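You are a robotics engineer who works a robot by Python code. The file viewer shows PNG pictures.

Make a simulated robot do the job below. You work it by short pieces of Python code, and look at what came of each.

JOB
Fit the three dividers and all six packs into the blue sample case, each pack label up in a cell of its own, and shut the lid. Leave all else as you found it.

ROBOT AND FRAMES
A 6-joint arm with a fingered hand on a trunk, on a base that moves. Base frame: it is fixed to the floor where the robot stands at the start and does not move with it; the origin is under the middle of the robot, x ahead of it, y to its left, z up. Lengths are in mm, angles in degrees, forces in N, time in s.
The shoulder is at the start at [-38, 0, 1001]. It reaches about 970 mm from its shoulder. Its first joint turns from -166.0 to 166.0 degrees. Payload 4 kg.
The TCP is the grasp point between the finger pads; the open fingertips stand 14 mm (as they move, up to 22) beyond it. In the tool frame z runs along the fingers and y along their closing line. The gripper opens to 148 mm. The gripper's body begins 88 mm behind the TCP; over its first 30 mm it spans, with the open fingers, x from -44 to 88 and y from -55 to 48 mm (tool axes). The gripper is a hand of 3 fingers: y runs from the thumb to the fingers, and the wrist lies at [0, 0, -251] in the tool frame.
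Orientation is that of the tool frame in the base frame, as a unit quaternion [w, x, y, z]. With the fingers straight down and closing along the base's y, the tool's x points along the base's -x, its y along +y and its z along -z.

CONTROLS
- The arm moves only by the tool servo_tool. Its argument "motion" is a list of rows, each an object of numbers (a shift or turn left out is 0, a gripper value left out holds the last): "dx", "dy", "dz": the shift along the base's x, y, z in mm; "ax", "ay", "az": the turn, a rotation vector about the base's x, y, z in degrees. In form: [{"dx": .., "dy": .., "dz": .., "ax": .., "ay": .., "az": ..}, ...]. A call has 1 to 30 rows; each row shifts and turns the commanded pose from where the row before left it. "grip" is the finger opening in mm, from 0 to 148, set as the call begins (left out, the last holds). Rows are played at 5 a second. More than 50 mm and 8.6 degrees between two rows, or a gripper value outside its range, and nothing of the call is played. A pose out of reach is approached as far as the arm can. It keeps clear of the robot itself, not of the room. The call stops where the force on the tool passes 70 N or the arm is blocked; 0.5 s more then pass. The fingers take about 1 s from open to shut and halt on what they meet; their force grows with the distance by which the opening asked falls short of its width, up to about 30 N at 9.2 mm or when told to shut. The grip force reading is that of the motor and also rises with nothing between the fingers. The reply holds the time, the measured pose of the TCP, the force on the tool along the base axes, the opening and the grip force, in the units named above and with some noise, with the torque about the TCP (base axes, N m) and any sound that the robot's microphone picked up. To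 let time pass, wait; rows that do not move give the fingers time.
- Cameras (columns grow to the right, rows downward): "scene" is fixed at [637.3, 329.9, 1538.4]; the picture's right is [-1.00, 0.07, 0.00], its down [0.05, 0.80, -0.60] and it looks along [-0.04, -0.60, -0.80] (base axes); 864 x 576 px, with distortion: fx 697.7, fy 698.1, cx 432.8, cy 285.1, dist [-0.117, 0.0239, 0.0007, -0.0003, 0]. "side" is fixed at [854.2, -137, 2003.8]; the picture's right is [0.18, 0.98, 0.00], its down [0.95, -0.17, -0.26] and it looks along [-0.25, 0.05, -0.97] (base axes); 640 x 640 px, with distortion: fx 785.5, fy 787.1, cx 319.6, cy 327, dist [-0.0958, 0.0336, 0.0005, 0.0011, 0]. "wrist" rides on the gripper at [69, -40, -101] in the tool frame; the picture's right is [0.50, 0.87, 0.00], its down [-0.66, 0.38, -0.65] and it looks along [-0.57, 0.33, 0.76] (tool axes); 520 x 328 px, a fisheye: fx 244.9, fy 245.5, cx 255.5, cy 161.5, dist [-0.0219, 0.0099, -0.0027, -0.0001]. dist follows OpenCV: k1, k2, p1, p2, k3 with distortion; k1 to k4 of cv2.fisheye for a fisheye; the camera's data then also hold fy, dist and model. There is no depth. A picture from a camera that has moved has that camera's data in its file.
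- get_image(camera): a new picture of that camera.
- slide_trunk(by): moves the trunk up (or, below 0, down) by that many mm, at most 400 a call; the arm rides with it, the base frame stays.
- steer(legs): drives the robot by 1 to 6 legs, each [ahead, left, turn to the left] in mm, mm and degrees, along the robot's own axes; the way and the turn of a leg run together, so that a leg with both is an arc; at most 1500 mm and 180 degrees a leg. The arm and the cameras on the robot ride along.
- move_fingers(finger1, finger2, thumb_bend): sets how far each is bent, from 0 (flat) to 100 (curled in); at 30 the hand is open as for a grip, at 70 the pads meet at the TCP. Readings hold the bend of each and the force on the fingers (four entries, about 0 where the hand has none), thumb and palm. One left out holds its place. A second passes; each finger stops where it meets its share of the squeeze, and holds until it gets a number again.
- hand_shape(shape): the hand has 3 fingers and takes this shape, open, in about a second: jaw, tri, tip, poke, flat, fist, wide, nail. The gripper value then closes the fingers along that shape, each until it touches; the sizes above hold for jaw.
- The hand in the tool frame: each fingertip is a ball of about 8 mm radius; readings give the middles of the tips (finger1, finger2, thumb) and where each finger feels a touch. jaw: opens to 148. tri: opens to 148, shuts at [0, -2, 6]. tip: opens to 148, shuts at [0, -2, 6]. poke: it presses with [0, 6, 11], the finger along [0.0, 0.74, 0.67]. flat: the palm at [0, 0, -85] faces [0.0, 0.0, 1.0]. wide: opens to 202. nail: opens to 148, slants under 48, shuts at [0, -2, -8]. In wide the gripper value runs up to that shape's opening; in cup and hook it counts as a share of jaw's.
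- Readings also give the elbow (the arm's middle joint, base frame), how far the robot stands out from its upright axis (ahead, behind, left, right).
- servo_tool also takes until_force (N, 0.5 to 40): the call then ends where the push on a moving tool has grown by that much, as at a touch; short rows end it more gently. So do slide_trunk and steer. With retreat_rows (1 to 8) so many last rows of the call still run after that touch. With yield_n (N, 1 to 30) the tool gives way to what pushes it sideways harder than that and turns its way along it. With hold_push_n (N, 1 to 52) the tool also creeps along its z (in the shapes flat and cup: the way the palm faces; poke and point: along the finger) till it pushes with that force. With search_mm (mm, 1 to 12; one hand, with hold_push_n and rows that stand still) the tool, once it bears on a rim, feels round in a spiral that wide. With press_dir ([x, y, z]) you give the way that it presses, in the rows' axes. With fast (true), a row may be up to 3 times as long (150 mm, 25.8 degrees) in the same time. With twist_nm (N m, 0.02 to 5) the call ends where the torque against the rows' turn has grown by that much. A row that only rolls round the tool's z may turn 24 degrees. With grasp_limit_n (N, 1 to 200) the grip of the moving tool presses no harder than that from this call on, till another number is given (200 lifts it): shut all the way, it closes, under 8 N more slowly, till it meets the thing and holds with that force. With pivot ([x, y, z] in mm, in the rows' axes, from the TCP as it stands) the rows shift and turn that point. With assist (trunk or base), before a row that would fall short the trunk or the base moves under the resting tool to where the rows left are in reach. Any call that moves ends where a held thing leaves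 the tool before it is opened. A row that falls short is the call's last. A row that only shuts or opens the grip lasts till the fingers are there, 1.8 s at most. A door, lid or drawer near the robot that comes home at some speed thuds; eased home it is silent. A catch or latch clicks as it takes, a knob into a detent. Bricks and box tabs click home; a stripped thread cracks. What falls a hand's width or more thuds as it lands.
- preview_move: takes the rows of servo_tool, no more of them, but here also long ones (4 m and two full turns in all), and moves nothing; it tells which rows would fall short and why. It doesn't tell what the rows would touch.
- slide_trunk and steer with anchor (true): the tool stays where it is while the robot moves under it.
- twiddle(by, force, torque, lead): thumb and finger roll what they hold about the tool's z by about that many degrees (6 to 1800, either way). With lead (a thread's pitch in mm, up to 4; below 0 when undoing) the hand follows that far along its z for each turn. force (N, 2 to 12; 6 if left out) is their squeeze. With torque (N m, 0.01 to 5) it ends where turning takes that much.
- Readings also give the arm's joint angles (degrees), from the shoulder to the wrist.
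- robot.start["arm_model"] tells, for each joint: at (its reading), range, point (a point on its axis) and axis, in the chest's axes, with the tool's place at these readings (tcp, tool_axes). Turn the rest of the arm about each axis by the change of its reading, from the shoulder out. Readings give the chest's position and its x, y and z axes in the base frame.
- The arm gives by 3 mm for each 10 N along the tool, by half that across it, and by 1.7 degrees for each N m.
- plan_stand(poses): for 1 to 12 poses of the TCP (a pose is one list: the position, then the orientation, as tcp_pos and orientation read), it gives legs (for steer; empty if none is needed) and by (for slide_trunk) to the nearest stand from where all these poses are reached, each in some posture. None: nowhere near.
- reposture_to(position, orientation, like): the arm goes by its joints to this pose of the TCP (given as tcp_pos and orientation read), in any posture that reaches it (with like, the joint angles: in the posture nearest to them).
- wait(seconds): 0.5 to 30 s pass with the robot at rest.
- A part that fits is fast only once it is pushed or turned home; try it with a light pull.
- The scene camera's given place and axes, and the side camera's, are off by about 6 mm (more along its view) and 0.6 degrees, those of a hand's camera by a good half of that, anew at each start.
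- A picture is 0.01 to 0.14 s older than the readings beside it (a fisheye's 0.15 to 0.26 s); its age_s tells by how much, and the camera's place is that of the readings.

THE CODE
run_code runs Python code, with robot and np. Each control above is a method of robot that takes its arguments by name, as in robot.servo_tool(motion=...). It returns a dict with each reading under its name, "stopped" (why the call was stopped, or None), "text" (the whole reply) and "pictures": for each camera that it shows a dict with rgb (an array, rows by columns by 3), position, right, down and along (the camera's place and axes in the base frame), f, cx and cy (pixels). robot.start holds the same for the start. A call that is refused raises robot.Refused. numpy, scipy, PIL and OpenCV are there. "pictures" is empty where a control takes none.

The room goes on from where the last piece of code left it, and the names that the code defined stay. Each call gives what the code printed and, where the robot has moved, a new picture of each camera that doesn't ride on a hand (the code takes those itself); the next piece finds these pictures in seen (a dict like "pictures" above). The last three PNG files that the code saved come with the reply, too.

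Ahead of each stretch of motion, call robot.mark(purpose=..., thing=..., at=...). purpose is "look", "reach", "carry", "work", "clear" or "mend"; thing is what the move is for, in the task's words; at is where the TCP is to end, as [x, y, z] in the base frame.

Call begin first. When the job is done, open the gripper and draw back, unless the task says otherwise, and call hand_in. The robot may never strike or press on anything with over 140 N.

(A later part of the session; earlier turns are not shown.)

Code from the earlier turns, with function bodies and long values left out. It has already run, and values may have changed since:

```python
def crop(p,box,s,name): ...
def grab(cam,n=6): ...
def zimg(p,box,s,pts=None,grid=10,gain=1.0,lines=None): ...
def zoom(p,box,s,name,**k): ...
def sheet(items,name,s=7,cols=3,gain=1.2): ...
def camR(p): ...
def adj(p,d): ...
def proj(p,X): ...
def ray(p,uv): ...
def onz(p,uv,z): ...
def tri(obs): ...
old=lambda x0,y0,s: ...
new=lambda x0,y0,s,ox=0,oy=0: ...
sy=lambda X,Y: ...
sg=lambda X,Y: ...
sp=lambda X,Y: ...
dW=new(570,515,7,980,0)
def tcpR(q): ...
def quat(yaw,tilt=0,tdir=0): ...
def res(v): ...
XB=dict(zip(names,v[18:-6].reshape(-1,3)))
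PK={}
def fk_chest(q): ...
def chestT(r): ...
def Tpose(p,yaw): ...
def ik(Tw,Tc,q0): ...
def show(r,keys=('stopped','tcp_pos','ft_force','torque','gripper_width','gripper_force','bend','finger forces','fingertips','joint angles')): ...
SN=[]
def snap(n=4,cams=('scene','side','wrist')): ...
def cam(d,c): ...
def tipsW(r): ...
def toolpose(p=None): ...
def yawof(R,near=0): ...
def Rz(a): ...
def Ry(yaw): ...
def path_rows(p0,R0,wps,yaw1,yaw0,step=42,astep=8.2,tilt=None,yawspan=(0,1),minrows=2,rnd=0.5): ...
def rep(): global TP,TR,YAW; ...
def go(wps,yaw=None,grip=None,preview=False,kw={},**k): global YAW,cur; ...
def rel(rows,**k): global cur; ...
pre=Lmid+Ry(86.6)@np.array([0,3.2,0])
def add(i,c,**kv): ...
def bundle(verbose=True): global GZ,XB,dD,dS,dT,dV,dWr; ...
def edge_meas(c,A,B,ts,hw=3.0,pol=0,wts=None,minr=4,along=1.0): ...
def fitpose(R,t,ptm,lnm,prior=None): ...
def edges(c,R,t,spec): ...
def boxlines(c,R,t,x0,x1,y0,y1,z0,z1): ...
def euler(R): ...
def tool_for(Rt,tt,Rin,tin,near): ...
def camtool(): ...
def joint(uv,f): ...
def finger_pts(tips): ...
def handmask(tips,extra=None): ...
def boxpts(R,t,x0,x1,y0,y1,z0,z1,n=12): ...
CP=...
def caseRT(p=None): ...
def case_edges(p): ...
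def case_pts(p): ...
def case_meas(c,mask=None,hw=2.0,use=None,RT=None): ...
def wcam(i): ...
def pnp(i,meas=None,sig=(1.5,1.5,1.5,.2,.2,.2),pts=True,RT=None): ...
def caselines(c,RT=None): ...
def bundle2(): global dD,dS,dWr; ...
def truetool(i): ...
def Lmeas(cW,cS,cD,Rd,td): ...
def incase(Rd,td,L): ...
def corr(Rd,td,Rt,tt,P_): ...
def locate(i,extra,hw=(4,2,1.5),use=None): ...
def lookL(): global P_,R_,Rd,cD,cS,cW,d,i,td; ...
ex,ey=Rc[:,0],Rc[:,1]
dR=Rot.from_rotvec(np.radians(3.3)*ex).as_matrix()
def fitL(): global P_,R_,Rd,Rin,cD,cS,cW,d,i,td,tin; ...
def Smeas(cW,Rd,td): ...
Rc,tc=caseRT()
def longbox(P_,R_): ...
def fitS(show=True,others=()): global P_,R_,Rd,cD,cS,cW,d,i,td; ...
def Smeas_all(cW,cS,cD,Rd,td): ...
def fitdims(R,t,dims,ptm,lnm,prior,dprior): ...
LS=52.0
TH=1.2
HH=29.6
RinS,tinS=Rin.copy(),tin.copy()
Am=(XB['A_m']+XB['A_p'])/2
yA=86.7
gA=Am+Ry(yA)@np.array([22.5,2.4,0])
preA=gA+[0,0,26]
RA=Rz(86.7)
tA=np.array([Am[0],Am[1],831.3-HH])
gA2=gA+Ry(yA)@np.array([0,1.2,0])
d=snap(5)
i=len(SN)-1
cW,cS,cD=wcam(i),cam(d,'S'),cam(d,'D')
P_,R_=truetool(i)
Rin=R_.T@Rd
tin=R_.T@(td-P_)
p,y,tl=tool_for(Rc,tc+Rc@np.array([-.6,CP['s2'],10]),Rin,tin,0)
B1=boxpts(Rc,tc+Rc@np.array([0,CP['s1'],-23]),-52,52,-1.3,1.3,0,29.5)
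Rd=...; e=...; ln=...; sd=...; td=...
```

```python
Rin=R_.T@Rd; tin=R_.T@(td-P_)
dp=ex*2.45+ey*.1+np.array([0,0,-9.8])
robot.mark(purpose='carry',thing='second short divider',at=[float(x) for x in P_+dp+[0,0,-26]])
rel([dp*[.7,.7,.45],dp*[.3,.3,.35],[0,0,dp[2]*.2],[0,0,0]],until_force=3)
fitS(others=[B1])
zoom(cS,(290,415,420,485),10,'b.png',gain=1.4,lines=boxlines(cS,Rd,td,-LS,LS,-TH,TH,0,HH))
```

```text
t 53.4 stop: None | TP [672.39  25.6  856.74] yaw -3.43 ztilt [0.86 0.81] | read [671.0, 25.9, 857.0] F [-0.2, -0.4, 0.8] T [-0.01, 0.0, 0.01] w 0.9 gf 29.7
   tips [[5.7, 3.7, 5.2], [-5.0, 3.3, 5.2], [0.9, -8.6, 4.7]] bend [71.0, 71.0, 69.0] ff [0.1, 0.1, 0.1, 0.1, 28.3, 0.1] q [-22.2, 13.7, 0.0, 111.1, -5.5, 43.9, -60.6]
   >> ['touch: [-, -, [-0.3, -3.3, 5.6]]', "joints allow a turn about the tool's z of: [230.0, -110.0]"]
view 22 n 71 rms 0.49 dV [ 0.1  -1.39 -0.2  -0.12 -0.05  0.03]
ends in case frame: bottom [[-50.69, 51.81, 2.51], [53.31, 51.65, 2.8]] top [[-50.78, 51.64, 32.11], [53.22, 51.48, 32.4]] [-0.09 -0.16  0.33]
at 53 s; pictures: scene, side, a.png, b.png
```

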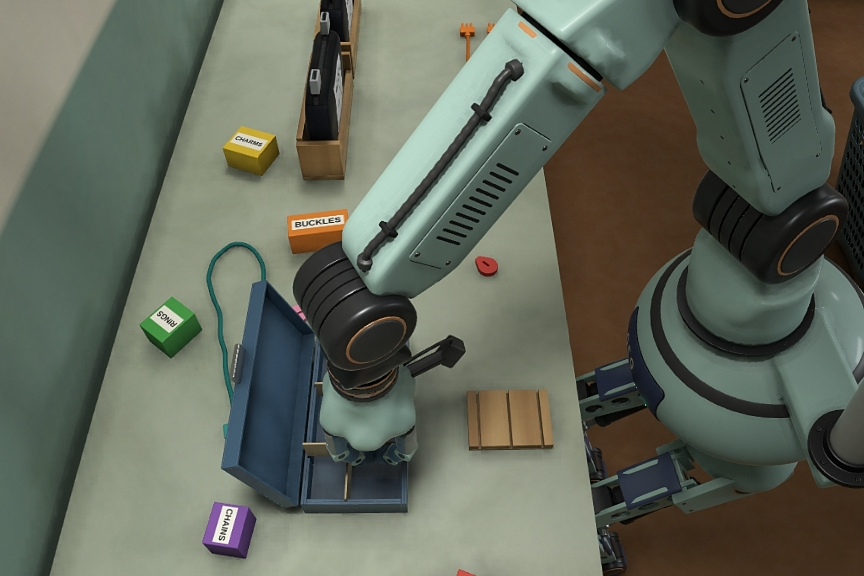

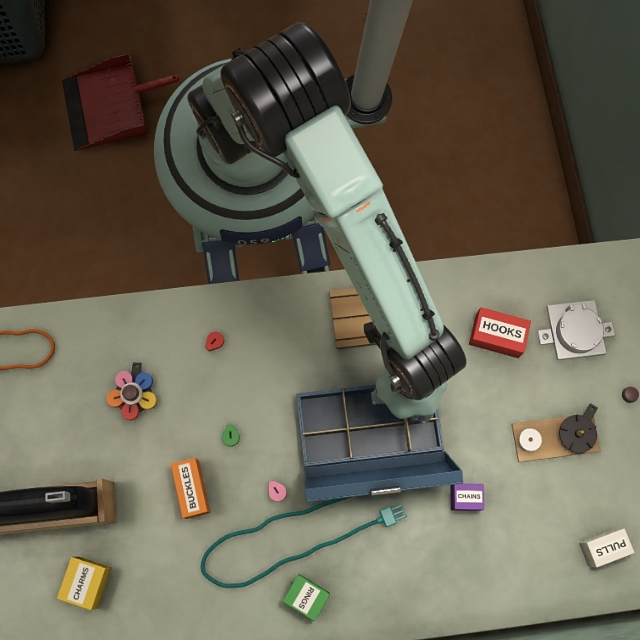

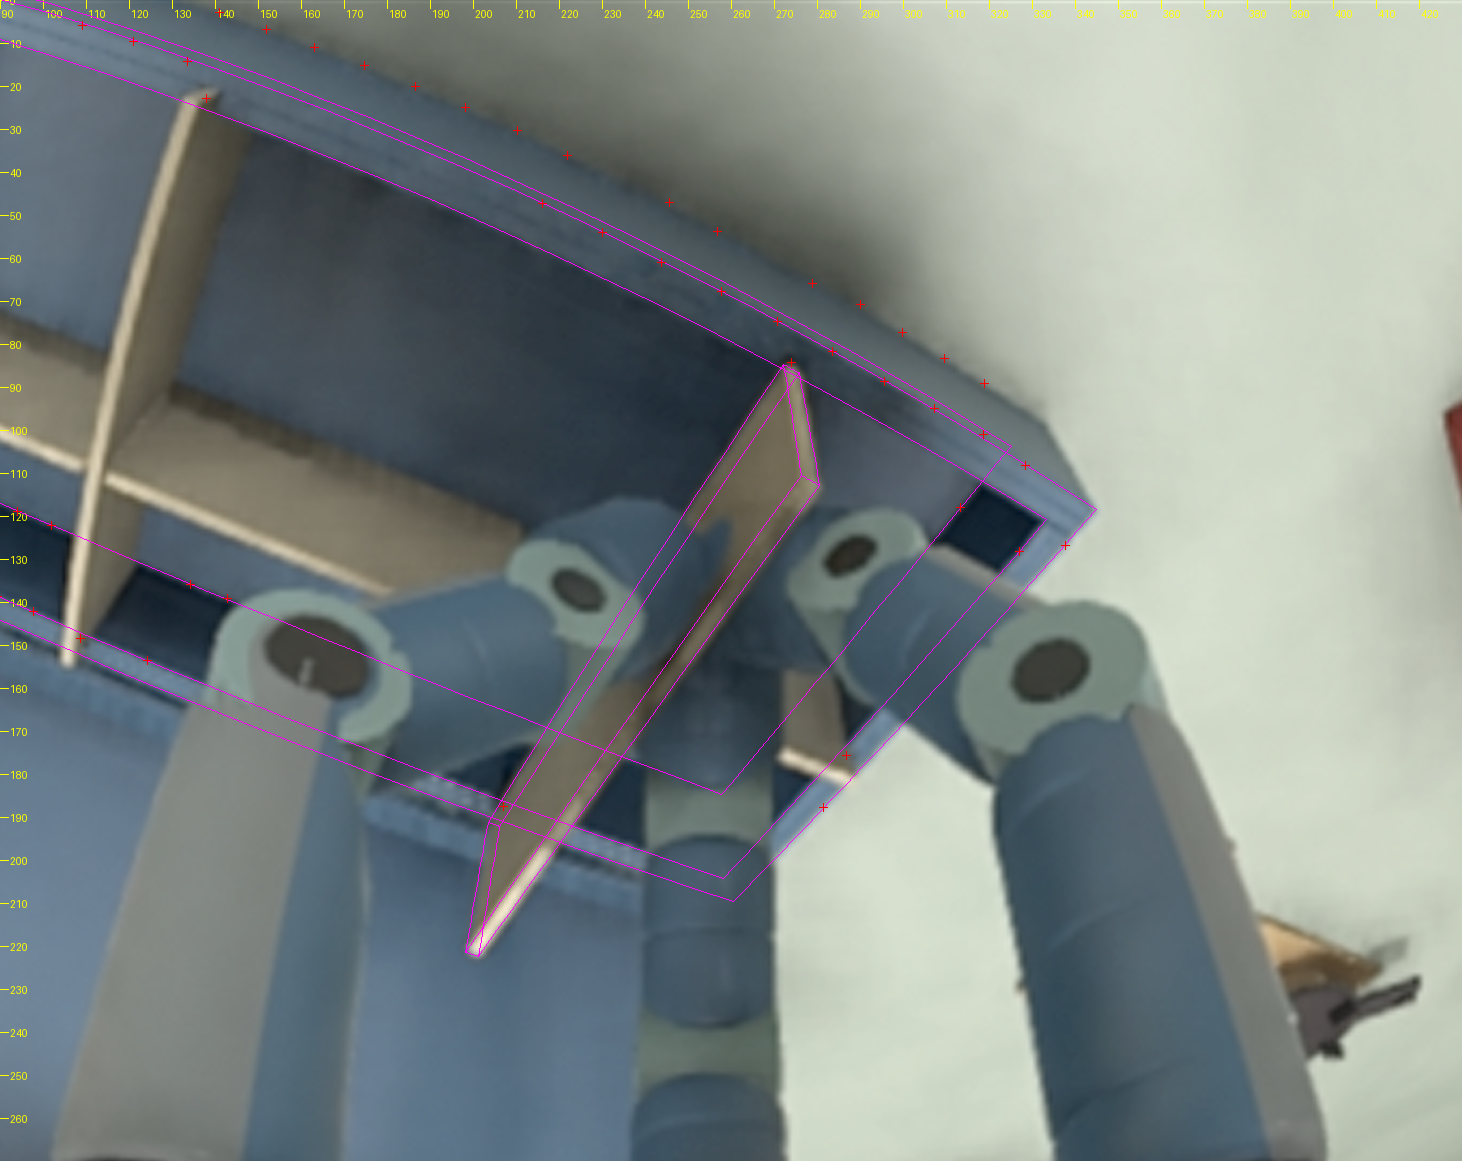

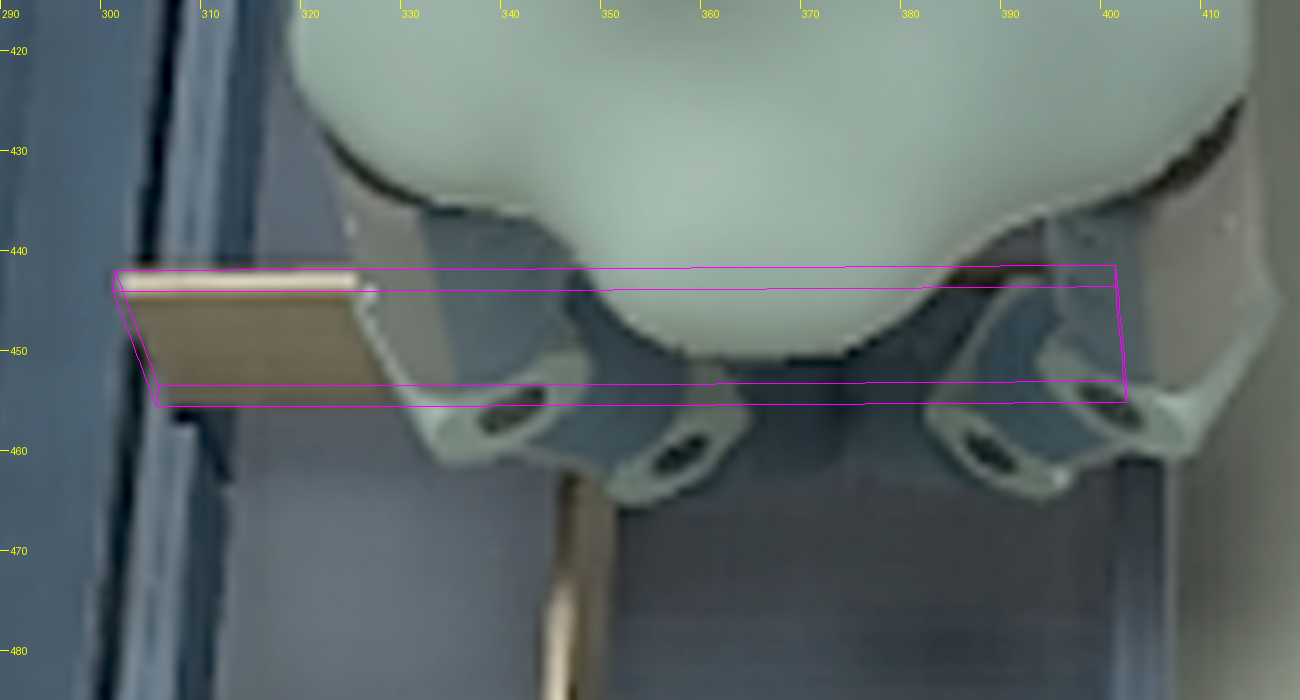

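```python
rel([-ex*1.0+ey*.2,-ex*.5+[0,0,-1.2],[0,0,-2],[0,0,-2],[0,0,-2],[0,0,0],[0,0,0]],until_force=3)
fitS(others=[B1])
zoom(cS,(290,415,420,485),10,'b.png',gain=1.4,lines=boxlines(cS,Rd,td,-LS,LS,-TH,TH,0,HH))
```

```text
t 55.2 stop: stopped in row 7: the force on the tool changed by as much as was asked; the commanded pose now lies on the row's line, as far along as the tool got | TP [670.01  26.54 851.93] yaw -3.48 ztilt [0.74 0.87] | read [670.6, 26.8, 851.6] F [0.78, -0.16, 2.63] T [-0.01, 0.06, 0.03] w 1.1 gf 29.9
   tips [[4.5, 4.4, 5.0], [-5.0, 3.3, 5.2], [0.9, -8.6, 4.7]] bend [71.0, 71.0, 69.0] ff [0.0, 0.1, 0.0, 0.0, 29.0, 0.1] q [-22.2, 14.2, 0.0, 111.4, -5.5, 43.2, -60.5]
   >> ['touch: [-, -, [0.5, -2.9, 4.8]]', "joints allow a turn about the tool's z of: [230.0, -110.0]", "stopped in row 7: the force on the tool changed by as much as was asked; the commanded pose now lies on the row's line, as far along as the tool got"]
view 23 n 67 rms 0.68 dV [-0.69 -0.75  0.81 -0.11 -0.1  -0.01]
ends in case frame: bottom [[-51.75, 52.4, -2.61], [52.25, 52.16, -2.51]] top [[-51.78, 52.24, 26.99], [52.22, 52.0, 27.09]] [-0.13 -0.06  0.32]
at 55 s; pictures: scene, side, a.png, b.png
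```

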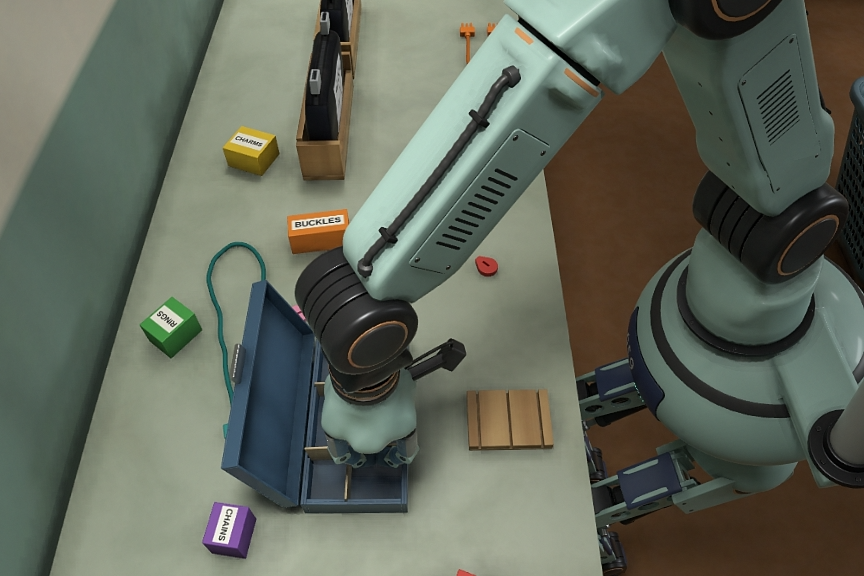

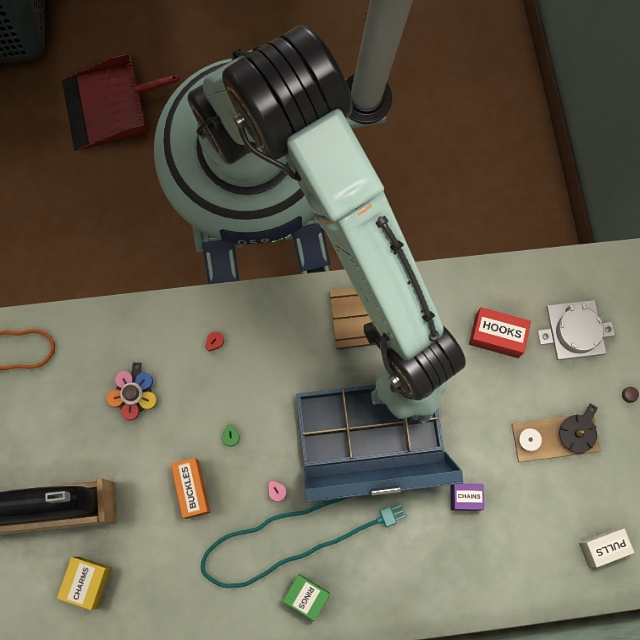

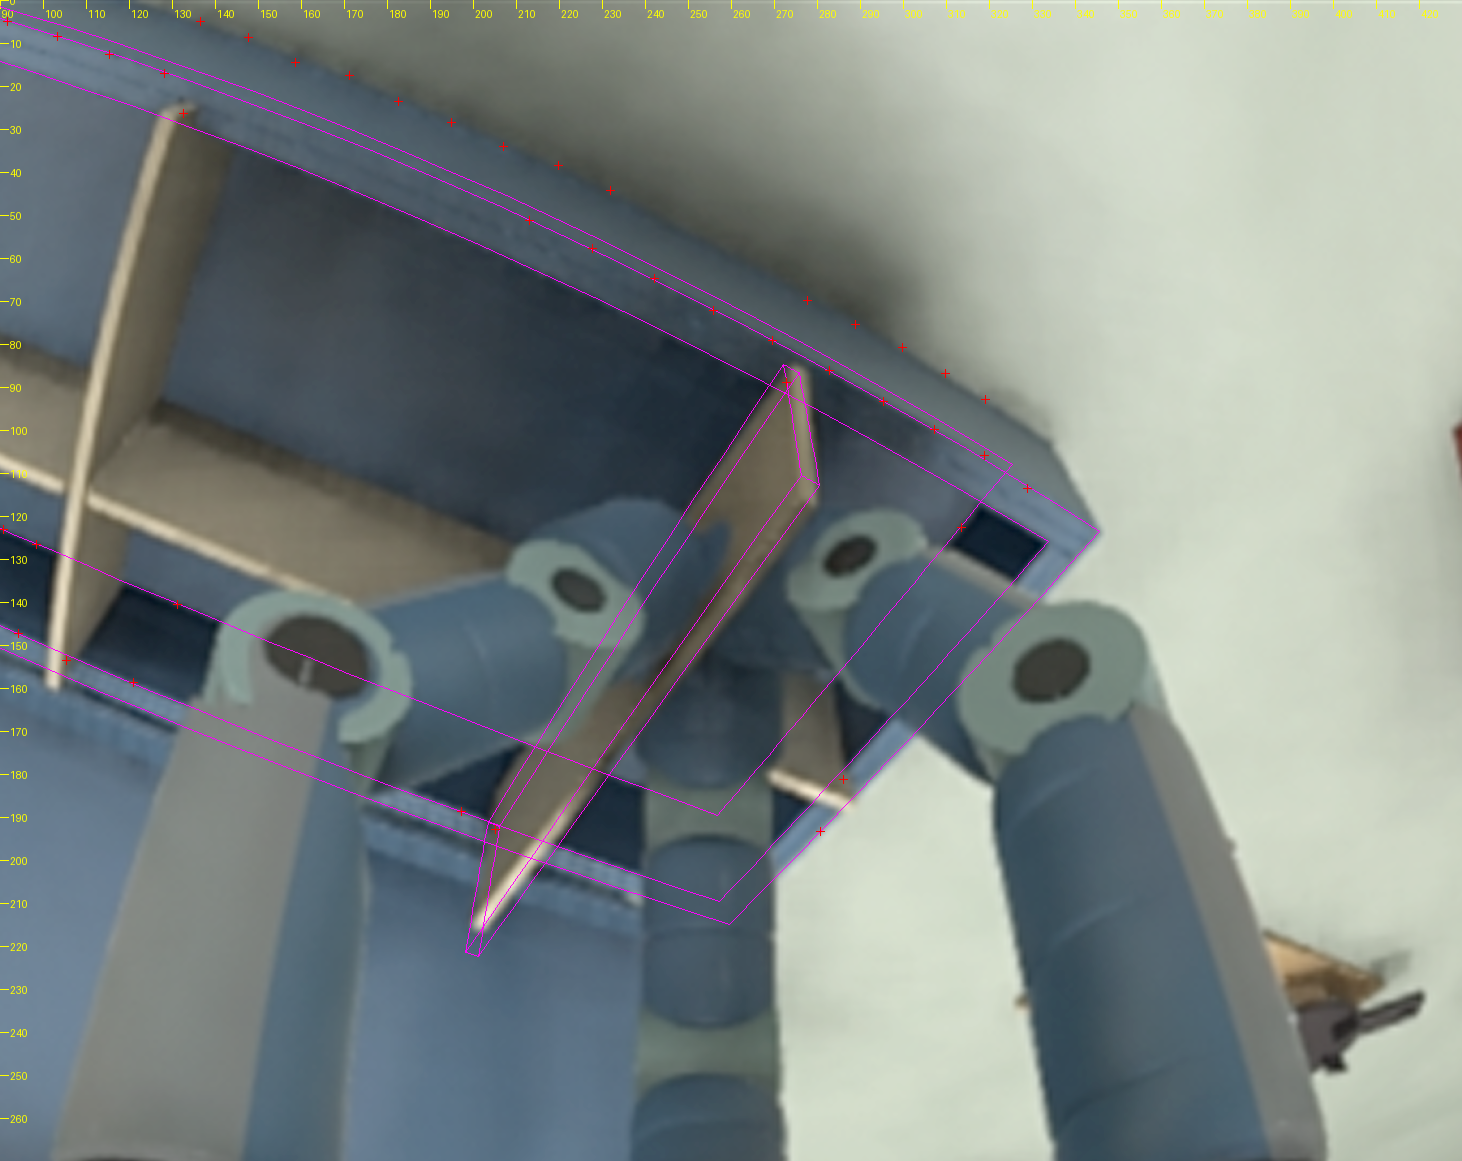

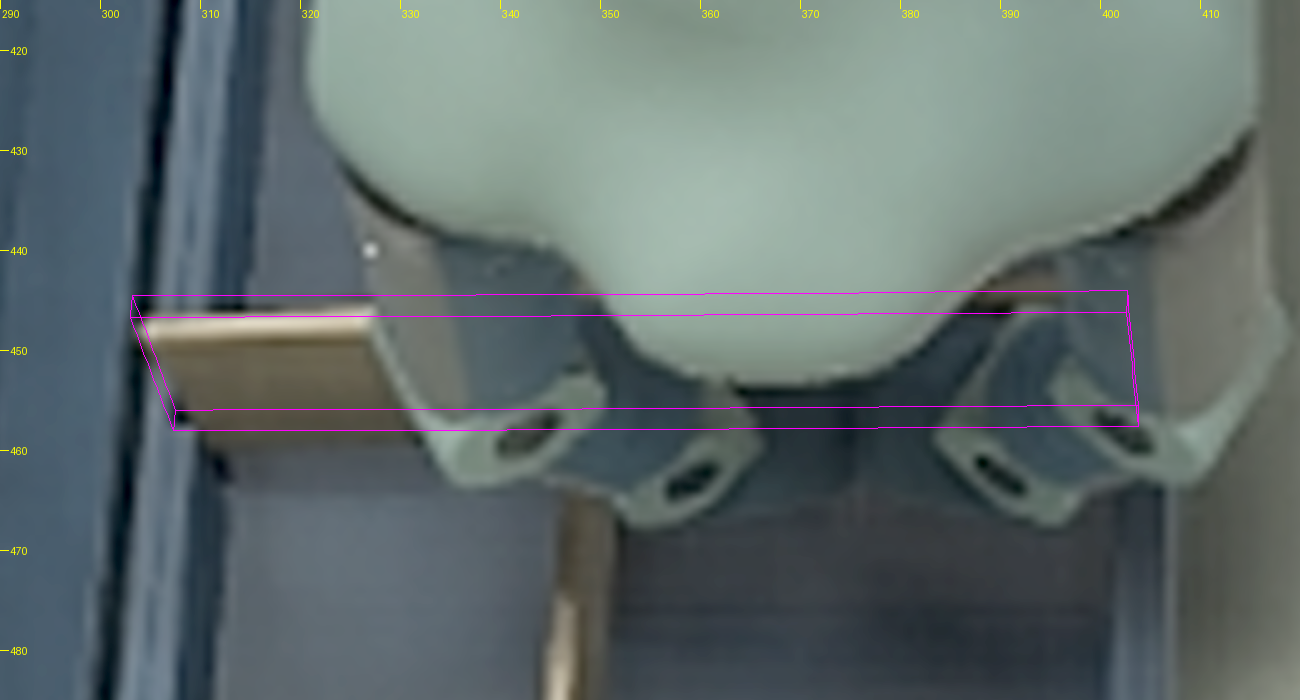

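```python
rel([ex*.7+[0,0,.3],ex*.7,ex*.6,[0,0,0],[0,0,0]],until_force=4)
fitS(others=[B1])
zoom(cS,(290,415,420,485),10,'b.png',gain=1.4,lines=boxlines(cS,Rd,td,-LS,LS,-TH,TH,0,HH))
zoom(cW,(245,60,305,130),14,'c.png',gain=2,pts=proj(cW,[tc+Rc@np.array([x,CP['s2']+s,0]) for x in(-49.2,-52.1) for s in(-1.8,1.8)]))
```

```text
t 56.4 stop: None | TP [672.41  26.11 851.83] yaw -3.45 ztilt [0.87 0.78] | read [670.2, 26.8, 852.6] F [-1.33, 0.28, 0.05] T [-0.01, 0.01, 0.03] w 1.1 gf 29.1
   tips [[4.4, 3.6, 4.9], [-5.0, 3.3, 5.2], [0.9, -8.6, 4.7]] bend [71.0, 71.0, 69.0] ff [0.0, 0.0, 0.1, 0.1, 28.7, 0.1] q [-22.1, 14.3, 0.0, 111.2, -5.5, 43.3, -60.6]
   >> ['touch: [-, -, [0.0, -2.5, 4.6]]', "joints allow a turn about the tool's z of: [230.0, -110.0]"]
view 24 n 69 rms 0.58 dV [-0.32 -1.14 -0.22 -0.09 -0.    0.01]
ends in case frame: bottom [[-50.46, 52.08, -2.25], [53.54, 51.98, -2.02]] top [[-50.52, 51.93, 27.34], [53.48, 51.83, 27.58]] [-0.06 -0.13  0.3 ]
at 56 s; pictures: scene, side, a.png, b.png, c.png
```

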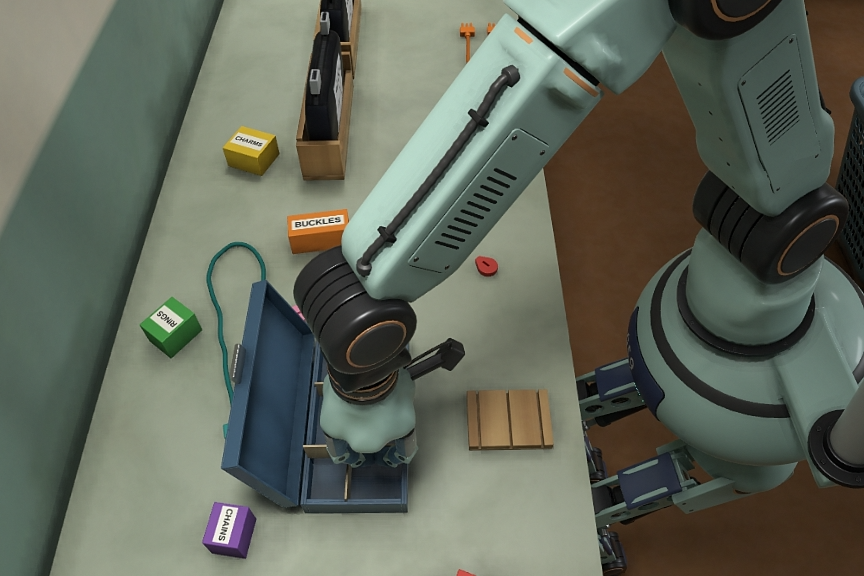

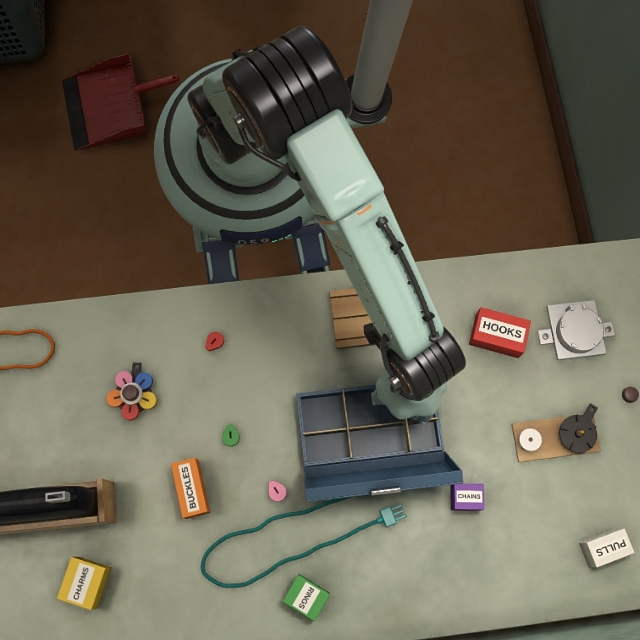

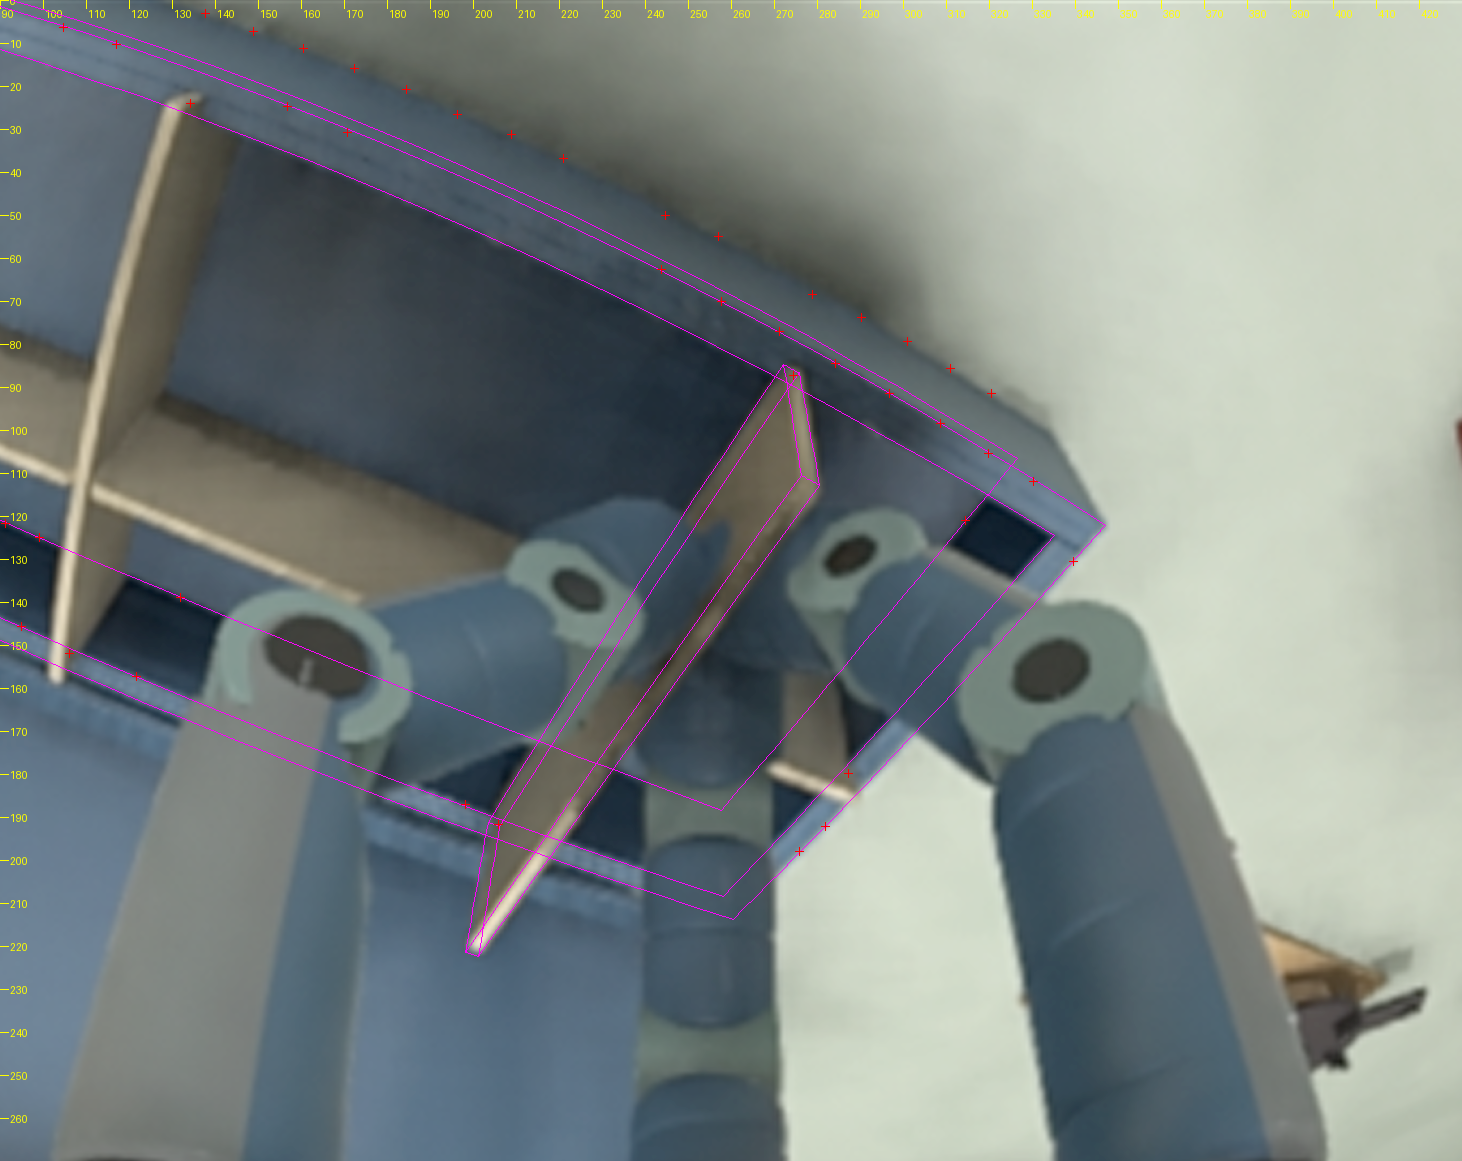

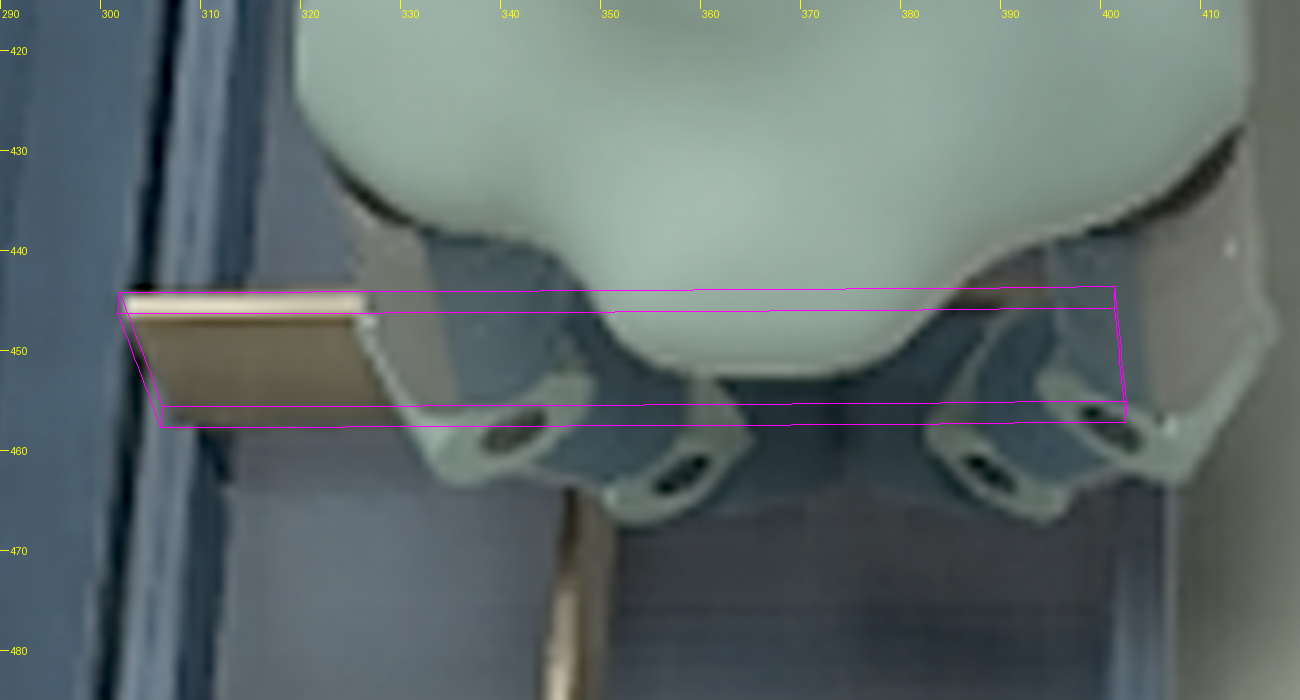

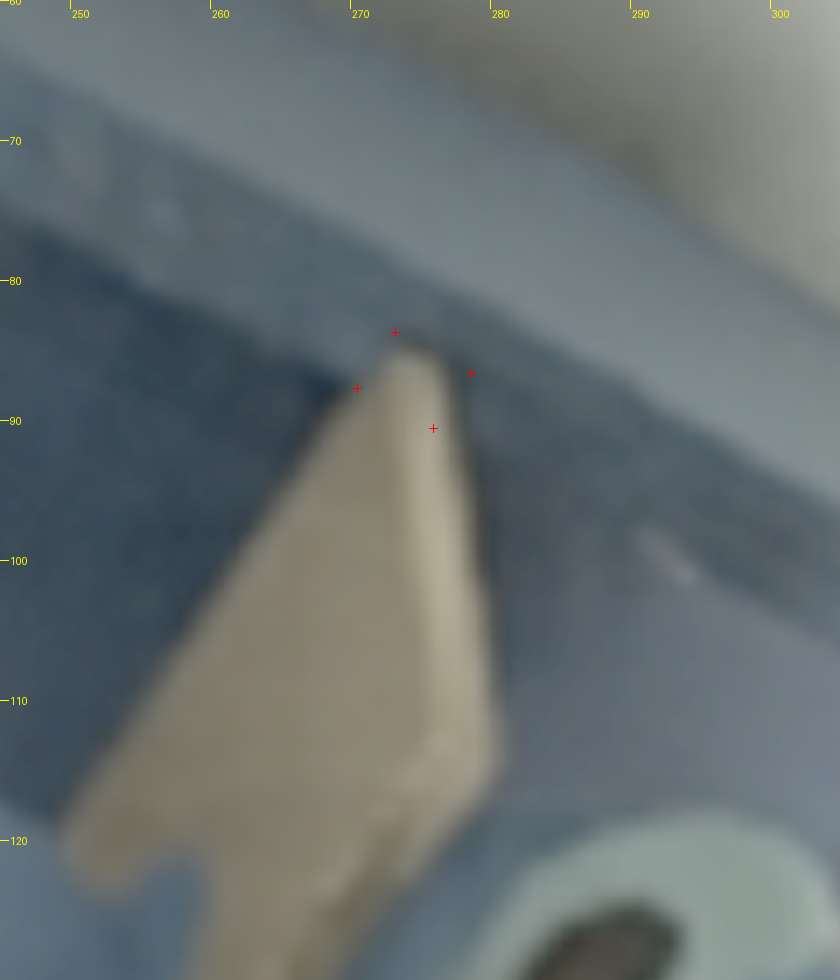

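```python
rel([-ex*.3+[0,0,-2],-ex*.4+[0,0,-3],[0,0,-3],[0,0,-4],[0,0,-4],[0,0,-2],[0,0,-2],[0,0,-2],[0,0,-1.5]],until_force=6)
fitS(others=[B1])
zoom(cS,(290,415,420,485),10,'b.png',gain=1.4,lines=boxlines(cS,Rd,td,-LS,LS,-TH,TH,0,HH))
```

```text
t 58.4 stop: None | TP [670.71  25.65 829.75] yaw -3.58 ztilt [0.88 0.95] | read [671.1, 26.9, 828.9] F [-0.3, 0.5, 3.5] T [-0.01, -0.02, 0.01] w 1.1 gf 30.1
   tips [[4.4, 3.6, 4.9], [-5.0, 3.3, 5.2], [0.9, -8.6, 4.7]] bend [71.0, 71.0, 69.0] ff [0.0, 0.0, 0.0, 0.1, 29.3, 0.0] q [-22.0, 16.5, 0.0, 112.2, -5.9, 40.0, -60.2]
   >> ['touch: [-, -, [-0.6, -3.4, 5.4]]', "joints allow a turn about the tool's z of: [230.0, -110.0]"]
view 25 n 65 rms 0.81 dV [-0.58 -0.19  0.66 -0.14  0.   -0.16]
ends in case frame: bottom [[-50.74, 52.03, -24.34], [53.26, 51.93, -23.92]] top [[-50.86, 51.82, 5.26], [53.14, 51.72, 5.67]] [-0.05 -0.23  0.4 ]
at 58 s; pictures: scene, side, a.png, b.png
```

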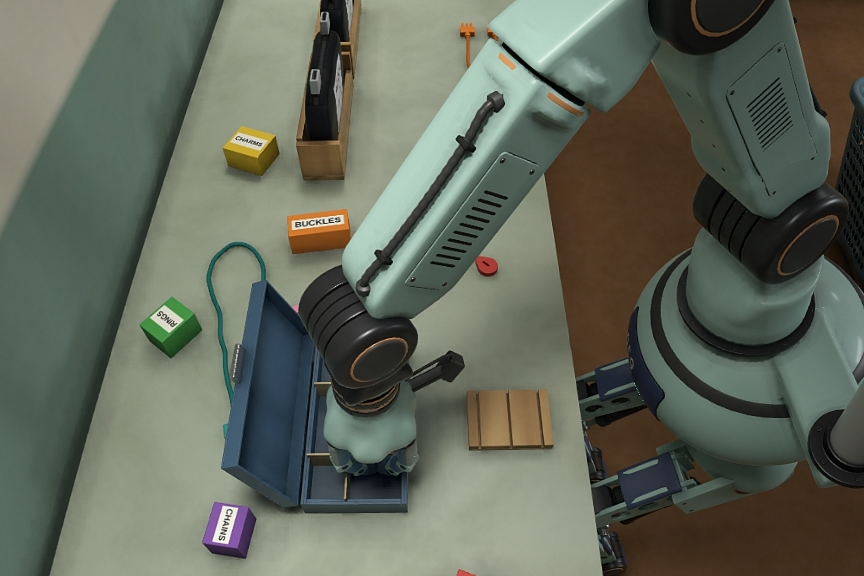

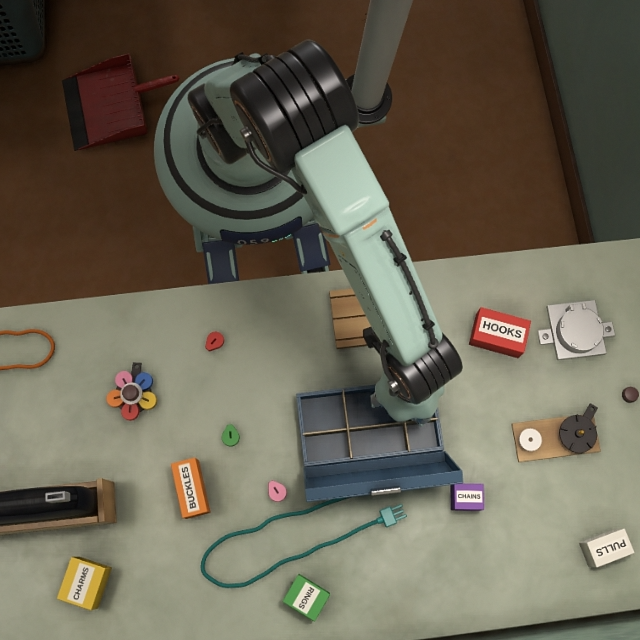

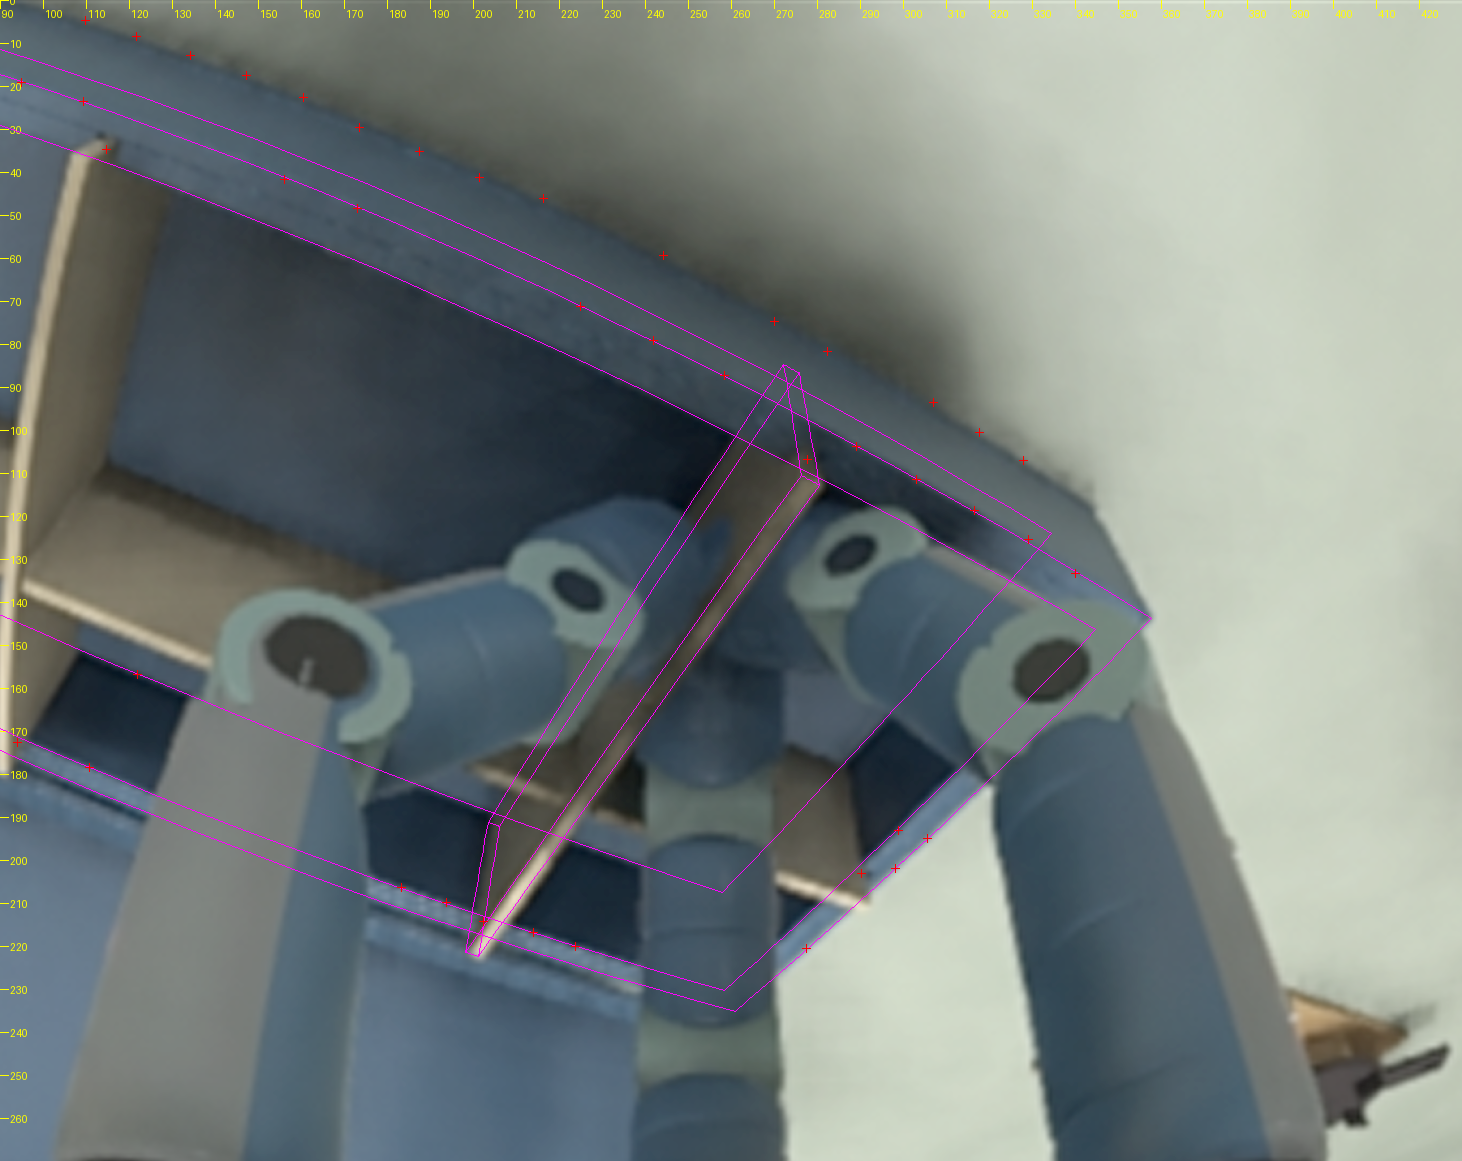

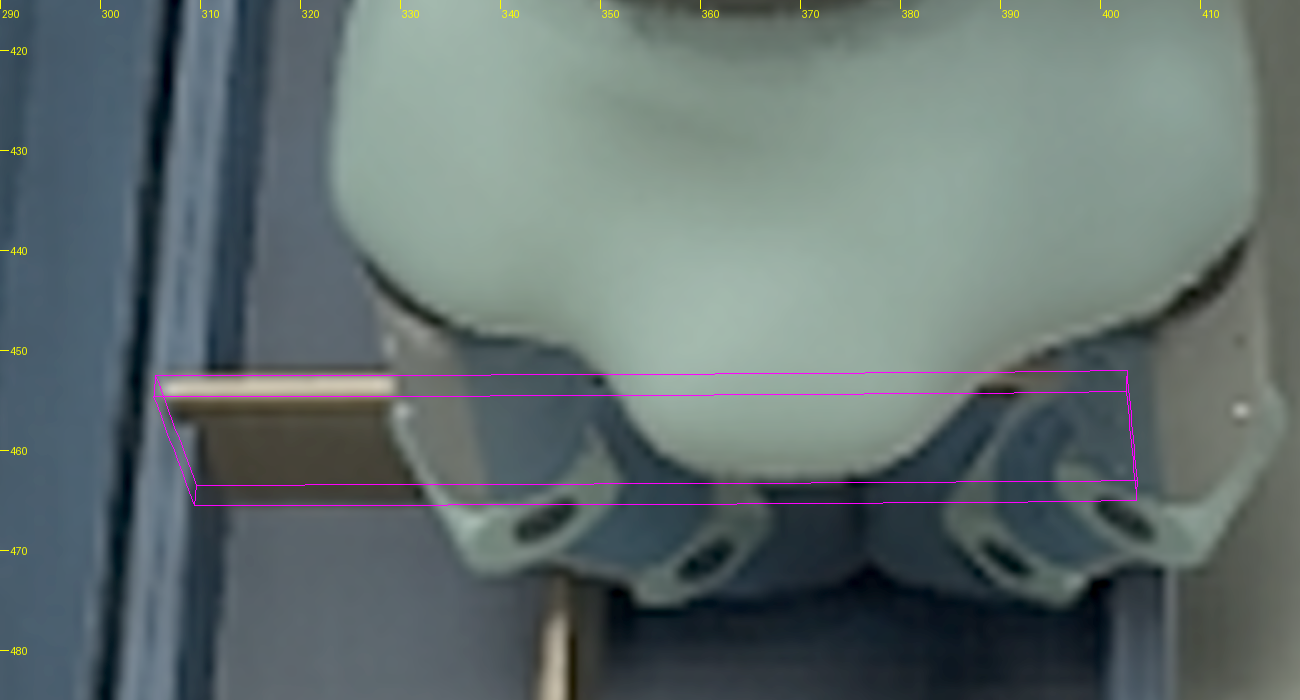

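```python
Dc=cam(SN[0],'D'); Sc=cam(SN[0],'S'); ZT=CP['z']-CP['dt']; ZP=835.2
for k,uv in dict(w1=dW(1095,190),w2=dW(1361,91),w3=dW(1429,260),w4=dW(1168,364),r2=dR(461,177)).items(): XB[k]=onz(Dc,uv,ZP)
for c in 'oygprw':
    Q=np.array([XB[c+str(i)][:2] for i in (1,2,3,4)])
    a=((Q[1]-Q[0])+(Q[2]-Q[3]))/2; b=((Q[2]-Q[1])+(Q[3]-Q[0]))/2
    if np.linalg.norm(a)<np.linalg.norm(b): a,b=b,a
    ya=np.degrees(np.arctan2(a[1],a[0]))%180; yb=(np.degrees(np.arctan2(b[1],b[0]))+90)%180
    PK[c]=dict(c=Q.mean(0),L=np.linalg.norm(a),W=np.linalg.norm(b),yaw=(ya*2+yb)/3)
    print(c,{k:np.round(v,1) for k,v in PK[c].items()})
print(ZT,{k:(Rc.T@(XB[k]-tc)).round(1) for k in XB if k[:3]=='lid'})
robot.mark(purpose='clear',thing='second short divider',at=[671,26,875])
rel([[0,0,0],[0,0,0]],grip=12)
rel([[0,0,5],[0,0,12],[0,0,10]])
yo=PK['o']['yaw']; go_=np.r_[PK['o']['c'],0]+Ry(yo)@np.array([0,8.8,0]); pre=np.r_[go_[:2],872]
robot.mark(purpose='reach',thing='BUCKLES pack',at=[float(x) for x in pre])
go([[655,10,900],[660,-230,900],pre],yaw=yo,grip=82)
d=snap(5); i=len(SN)-1; dV[i]=np.zeros(6); cW,cS,cD=wcam(i),cam(d,'S'),cam(d,'D'); P_,R_=truetool(i)
PH=ZP-ZT
def packpose(c): return Rz(PK[c]['yaw']),np.r_[PK[c]['c'],ZT]
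def packlines(cm,c,R,t): return boxlines(cm,R,t,-PK[c]['L']/2,PK[c]['L']/2,-PK[c]['W']/2,PK[c]['W']/2,0,PH)
zoom(cW,(90,20,430,290),4.3,'a.png',gain=1.3,lines=packlines(cW,'o',*packpose('o')))
zoom(cS,(290,320,425,520),6,'b.png',gain=1.4)
```

```text
Traceback (most recent call last):
  File "code54", line 3, in <module>
    for k,uv in dict(w1=dW(1095,190),w2=dW(1361,91),w3=dW(1429,260),w4=dW(1168,364),r2=dR(461,177)).items(): XB[k]=onz(Dc,uv,ZP)
                                                                                       ~~^^^^^^^^^
TypeError: 'numpy.ndarray' object is not callable
at 58 s; pictures: none, as the robot has not moved
```

```python
_w=new(570,515,7,980,0); _r=new(465,295,7)
for k,uv in dict(w1=_w(1095,190),w2=_w(1361,91),w3=_w(1429,260),w4=_w(1168,364),r2=_r(461,177)).items(): XB[k]=onz(Dc,uv,ZP)
for c in 'oygprw':
    Q=np.array([XB[c+str(i)][:2] for i in (1,2,3,4)])
    a=((Q[1]-Q[0])+(Q[2]-Q[3]))/2; b=((Q[2]-Q[1])+(Q[3]-Q[0]))/2
    if np.linalg.norm(a)<np.linalg.norm(b): a,b=b,a
    ya=np.degrees(np.arctan2(a[1],a[0]))%180; yb=(np.degrees(np.arctan2(b[1],b[0]))+90)%180
    PK[c]=dict(c=Q.mean(0),L=np.linalg.norm(a),W=np.linalg.norm(b),yaw=(ya*2+yb)/3)
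    print(c,{k:np.round(v,1) for k,v in PK[c].items()})
print(ZT,{k:(Rc.T@(XB[k]-tc)).round(1) for k in XB if k[:3]=='lid'})
robot.mark(purpose='clear',thing='second short divider',at=[671,26,875])
rel([[0,0,0],[0,0,0]],grip=12)
rel([[0,0,5],[0,0,12],[0,0,10]])
yo=PK['o']['yaw']; go_=np.r_[PK['o']['c'],0]+Ry(yo)@np.array([0,8.8,0]); pre=np.r_[go_[:2],872]
robot.mark(purpose='reach',thing='BUCKLES pack',at=[float(x) for x in pre])
go([[655,10,900],[660,-230,900],pre],yaw=yo,grip=82)
d=snap(5); i=len(SN)-1; dV[i]=np.zeros(6); cW,cS,cD=wcam(i),cam(d,'S'),cam(d,'D'); P_,R_=truetool(i)
PH=ZP-ZT
def packpose(c): return Rz(PK[c]['yaw']),np.r_[PK[c]['c'],ZT]
def packlines(cm,c,R,t): return boxlines(cm,R,t,-PK[c]['L']/2,PK[c]['L']/2,-PK[c]['W']/2,PK[c]['W']/2,0,PH)
zoom(cW,(90,20,430,290),4.3,'a.png',gain=1.3,lines=packlines(cW,'o',*packpose('o')))
zoom(cS,(290,320,425,520),6,'b.png',gain=1.4)
```

```text
o {'c': array([ 741.8, -309.2]), 'L': np.float64(81.0), 'W': np.float64(37.1), 'yaw': np.float64(5.1)}
y {'c': array([ 851. , -481.5]), 'L': np.float64(61.1), 'W': np.float64(53.1), 'yaw': np.float64(153.4)}
g {'c': array([ 923.7, -165.6]), 'L': np.float64(52.9), 'W': np.float64(43.3), 'yaw': np.float64(49.1)}
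p {'c': array([826.,  93.]), 'L': np.float64(43.1), 'W': np.float64(37.1), 'yaw': np.float64(78.8)}
r {'c': array([588.1, 199.2]), 'L': np.float64(81.2), 'W': np.float64(52.7), 'yaw': np.float64(64.2)}
w {'c': array([935.8, 281.5]), 'L': np.float64(60.9), 'W': np.float64(36.9), 'yaw': np.float64(98.9)}
798.7858959917593 {'lid_rm': array([  95.3, -105.8,  107.2]), 'lid_rp': array([ 94.4, 106. , 107.4]), 'lid_tm': array([ 112. , -106.2,   99.7]), 'lid_tp': array([111.8, 106.4, 101.1])}
t 59.9 stop: None | TP [671.14  26.27 828.17] yaw -3.52 ztilt [0.86 0.85] | read [671.3, 26.4, 828.5] F [-1.11, 0.43, 1.88] T [0.05, 0.0, 0.02] w 10.8 gf 0.0
   tips [[8.6, 5.9, 4.1], [-7.7, 6.6, 3.7], [-0.4, -11.9, 4.5]] bend [69.0, 70.0, 67.0] ff [1.5, 3.6, 0.1, 0.1, 0.1, 0.0] q [-21.9, 16.6, 0.0, 112.2, -5.8, 39.8, -60.3]
   >> ['touch: [[27.2, 16.3, -1.6], [-31.2, 15.7, -6.5], -]', "joints allow a turn about the tool's z of: [230.0, -110.0]"]
t 61.0 stop: None | TP [672.13  24.95 854.98] yaw -3.51 ztilt [0.8  0.84] | read [671.5, 27.4, 854.1] F [-0.7, 0.6, -0.3] T [-0.04, 0.02, 0.02] w 10.6 gf 0.0
   tips [[10.8, 7.6, 6.0], [-11.7, 7.3, 6.1], [-0.2, -13.4, 5.5]] bend [67.0, 67.0, 67.0] ff [0.0, 0.0, 0.0, 0.0, 0.1, 0.1] q [-22.1, 14.0, 0.0, 111.1, -5.5, 43.6, -60.6]
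   >> ["joints allow a turn about the tool's z of: [230.0, -110.0]"]
t 63.7 stop: None | TP [ 740.48 -300.74  871.39] yaw 4.93 ztilt [-0.17 -0.1 ] | read [740.7, -300.3, 871.9] F [0.5, 0.7, 1.5] T [-0.01, 0.03, -0.04] w 81.2 gf 0.0
   tips [[42.2, 25.9, 5.9], [-41.8, 23.7, 5.9], [-0.5, -48.9, 5.5]] bend [48.0, 48.0, 48.0] ff [0.0, 0.1, 0.0, 0.0, 0.0, 0.0] q [18.9, 20.6, 0.0, 95.7, 4.2, 53.3, -115.8]
   >> ["joints allow a turn about the tool's z of: [280.0, -50.0]"]
at 64 s; pictures: scene, side, a.png, b.png
```

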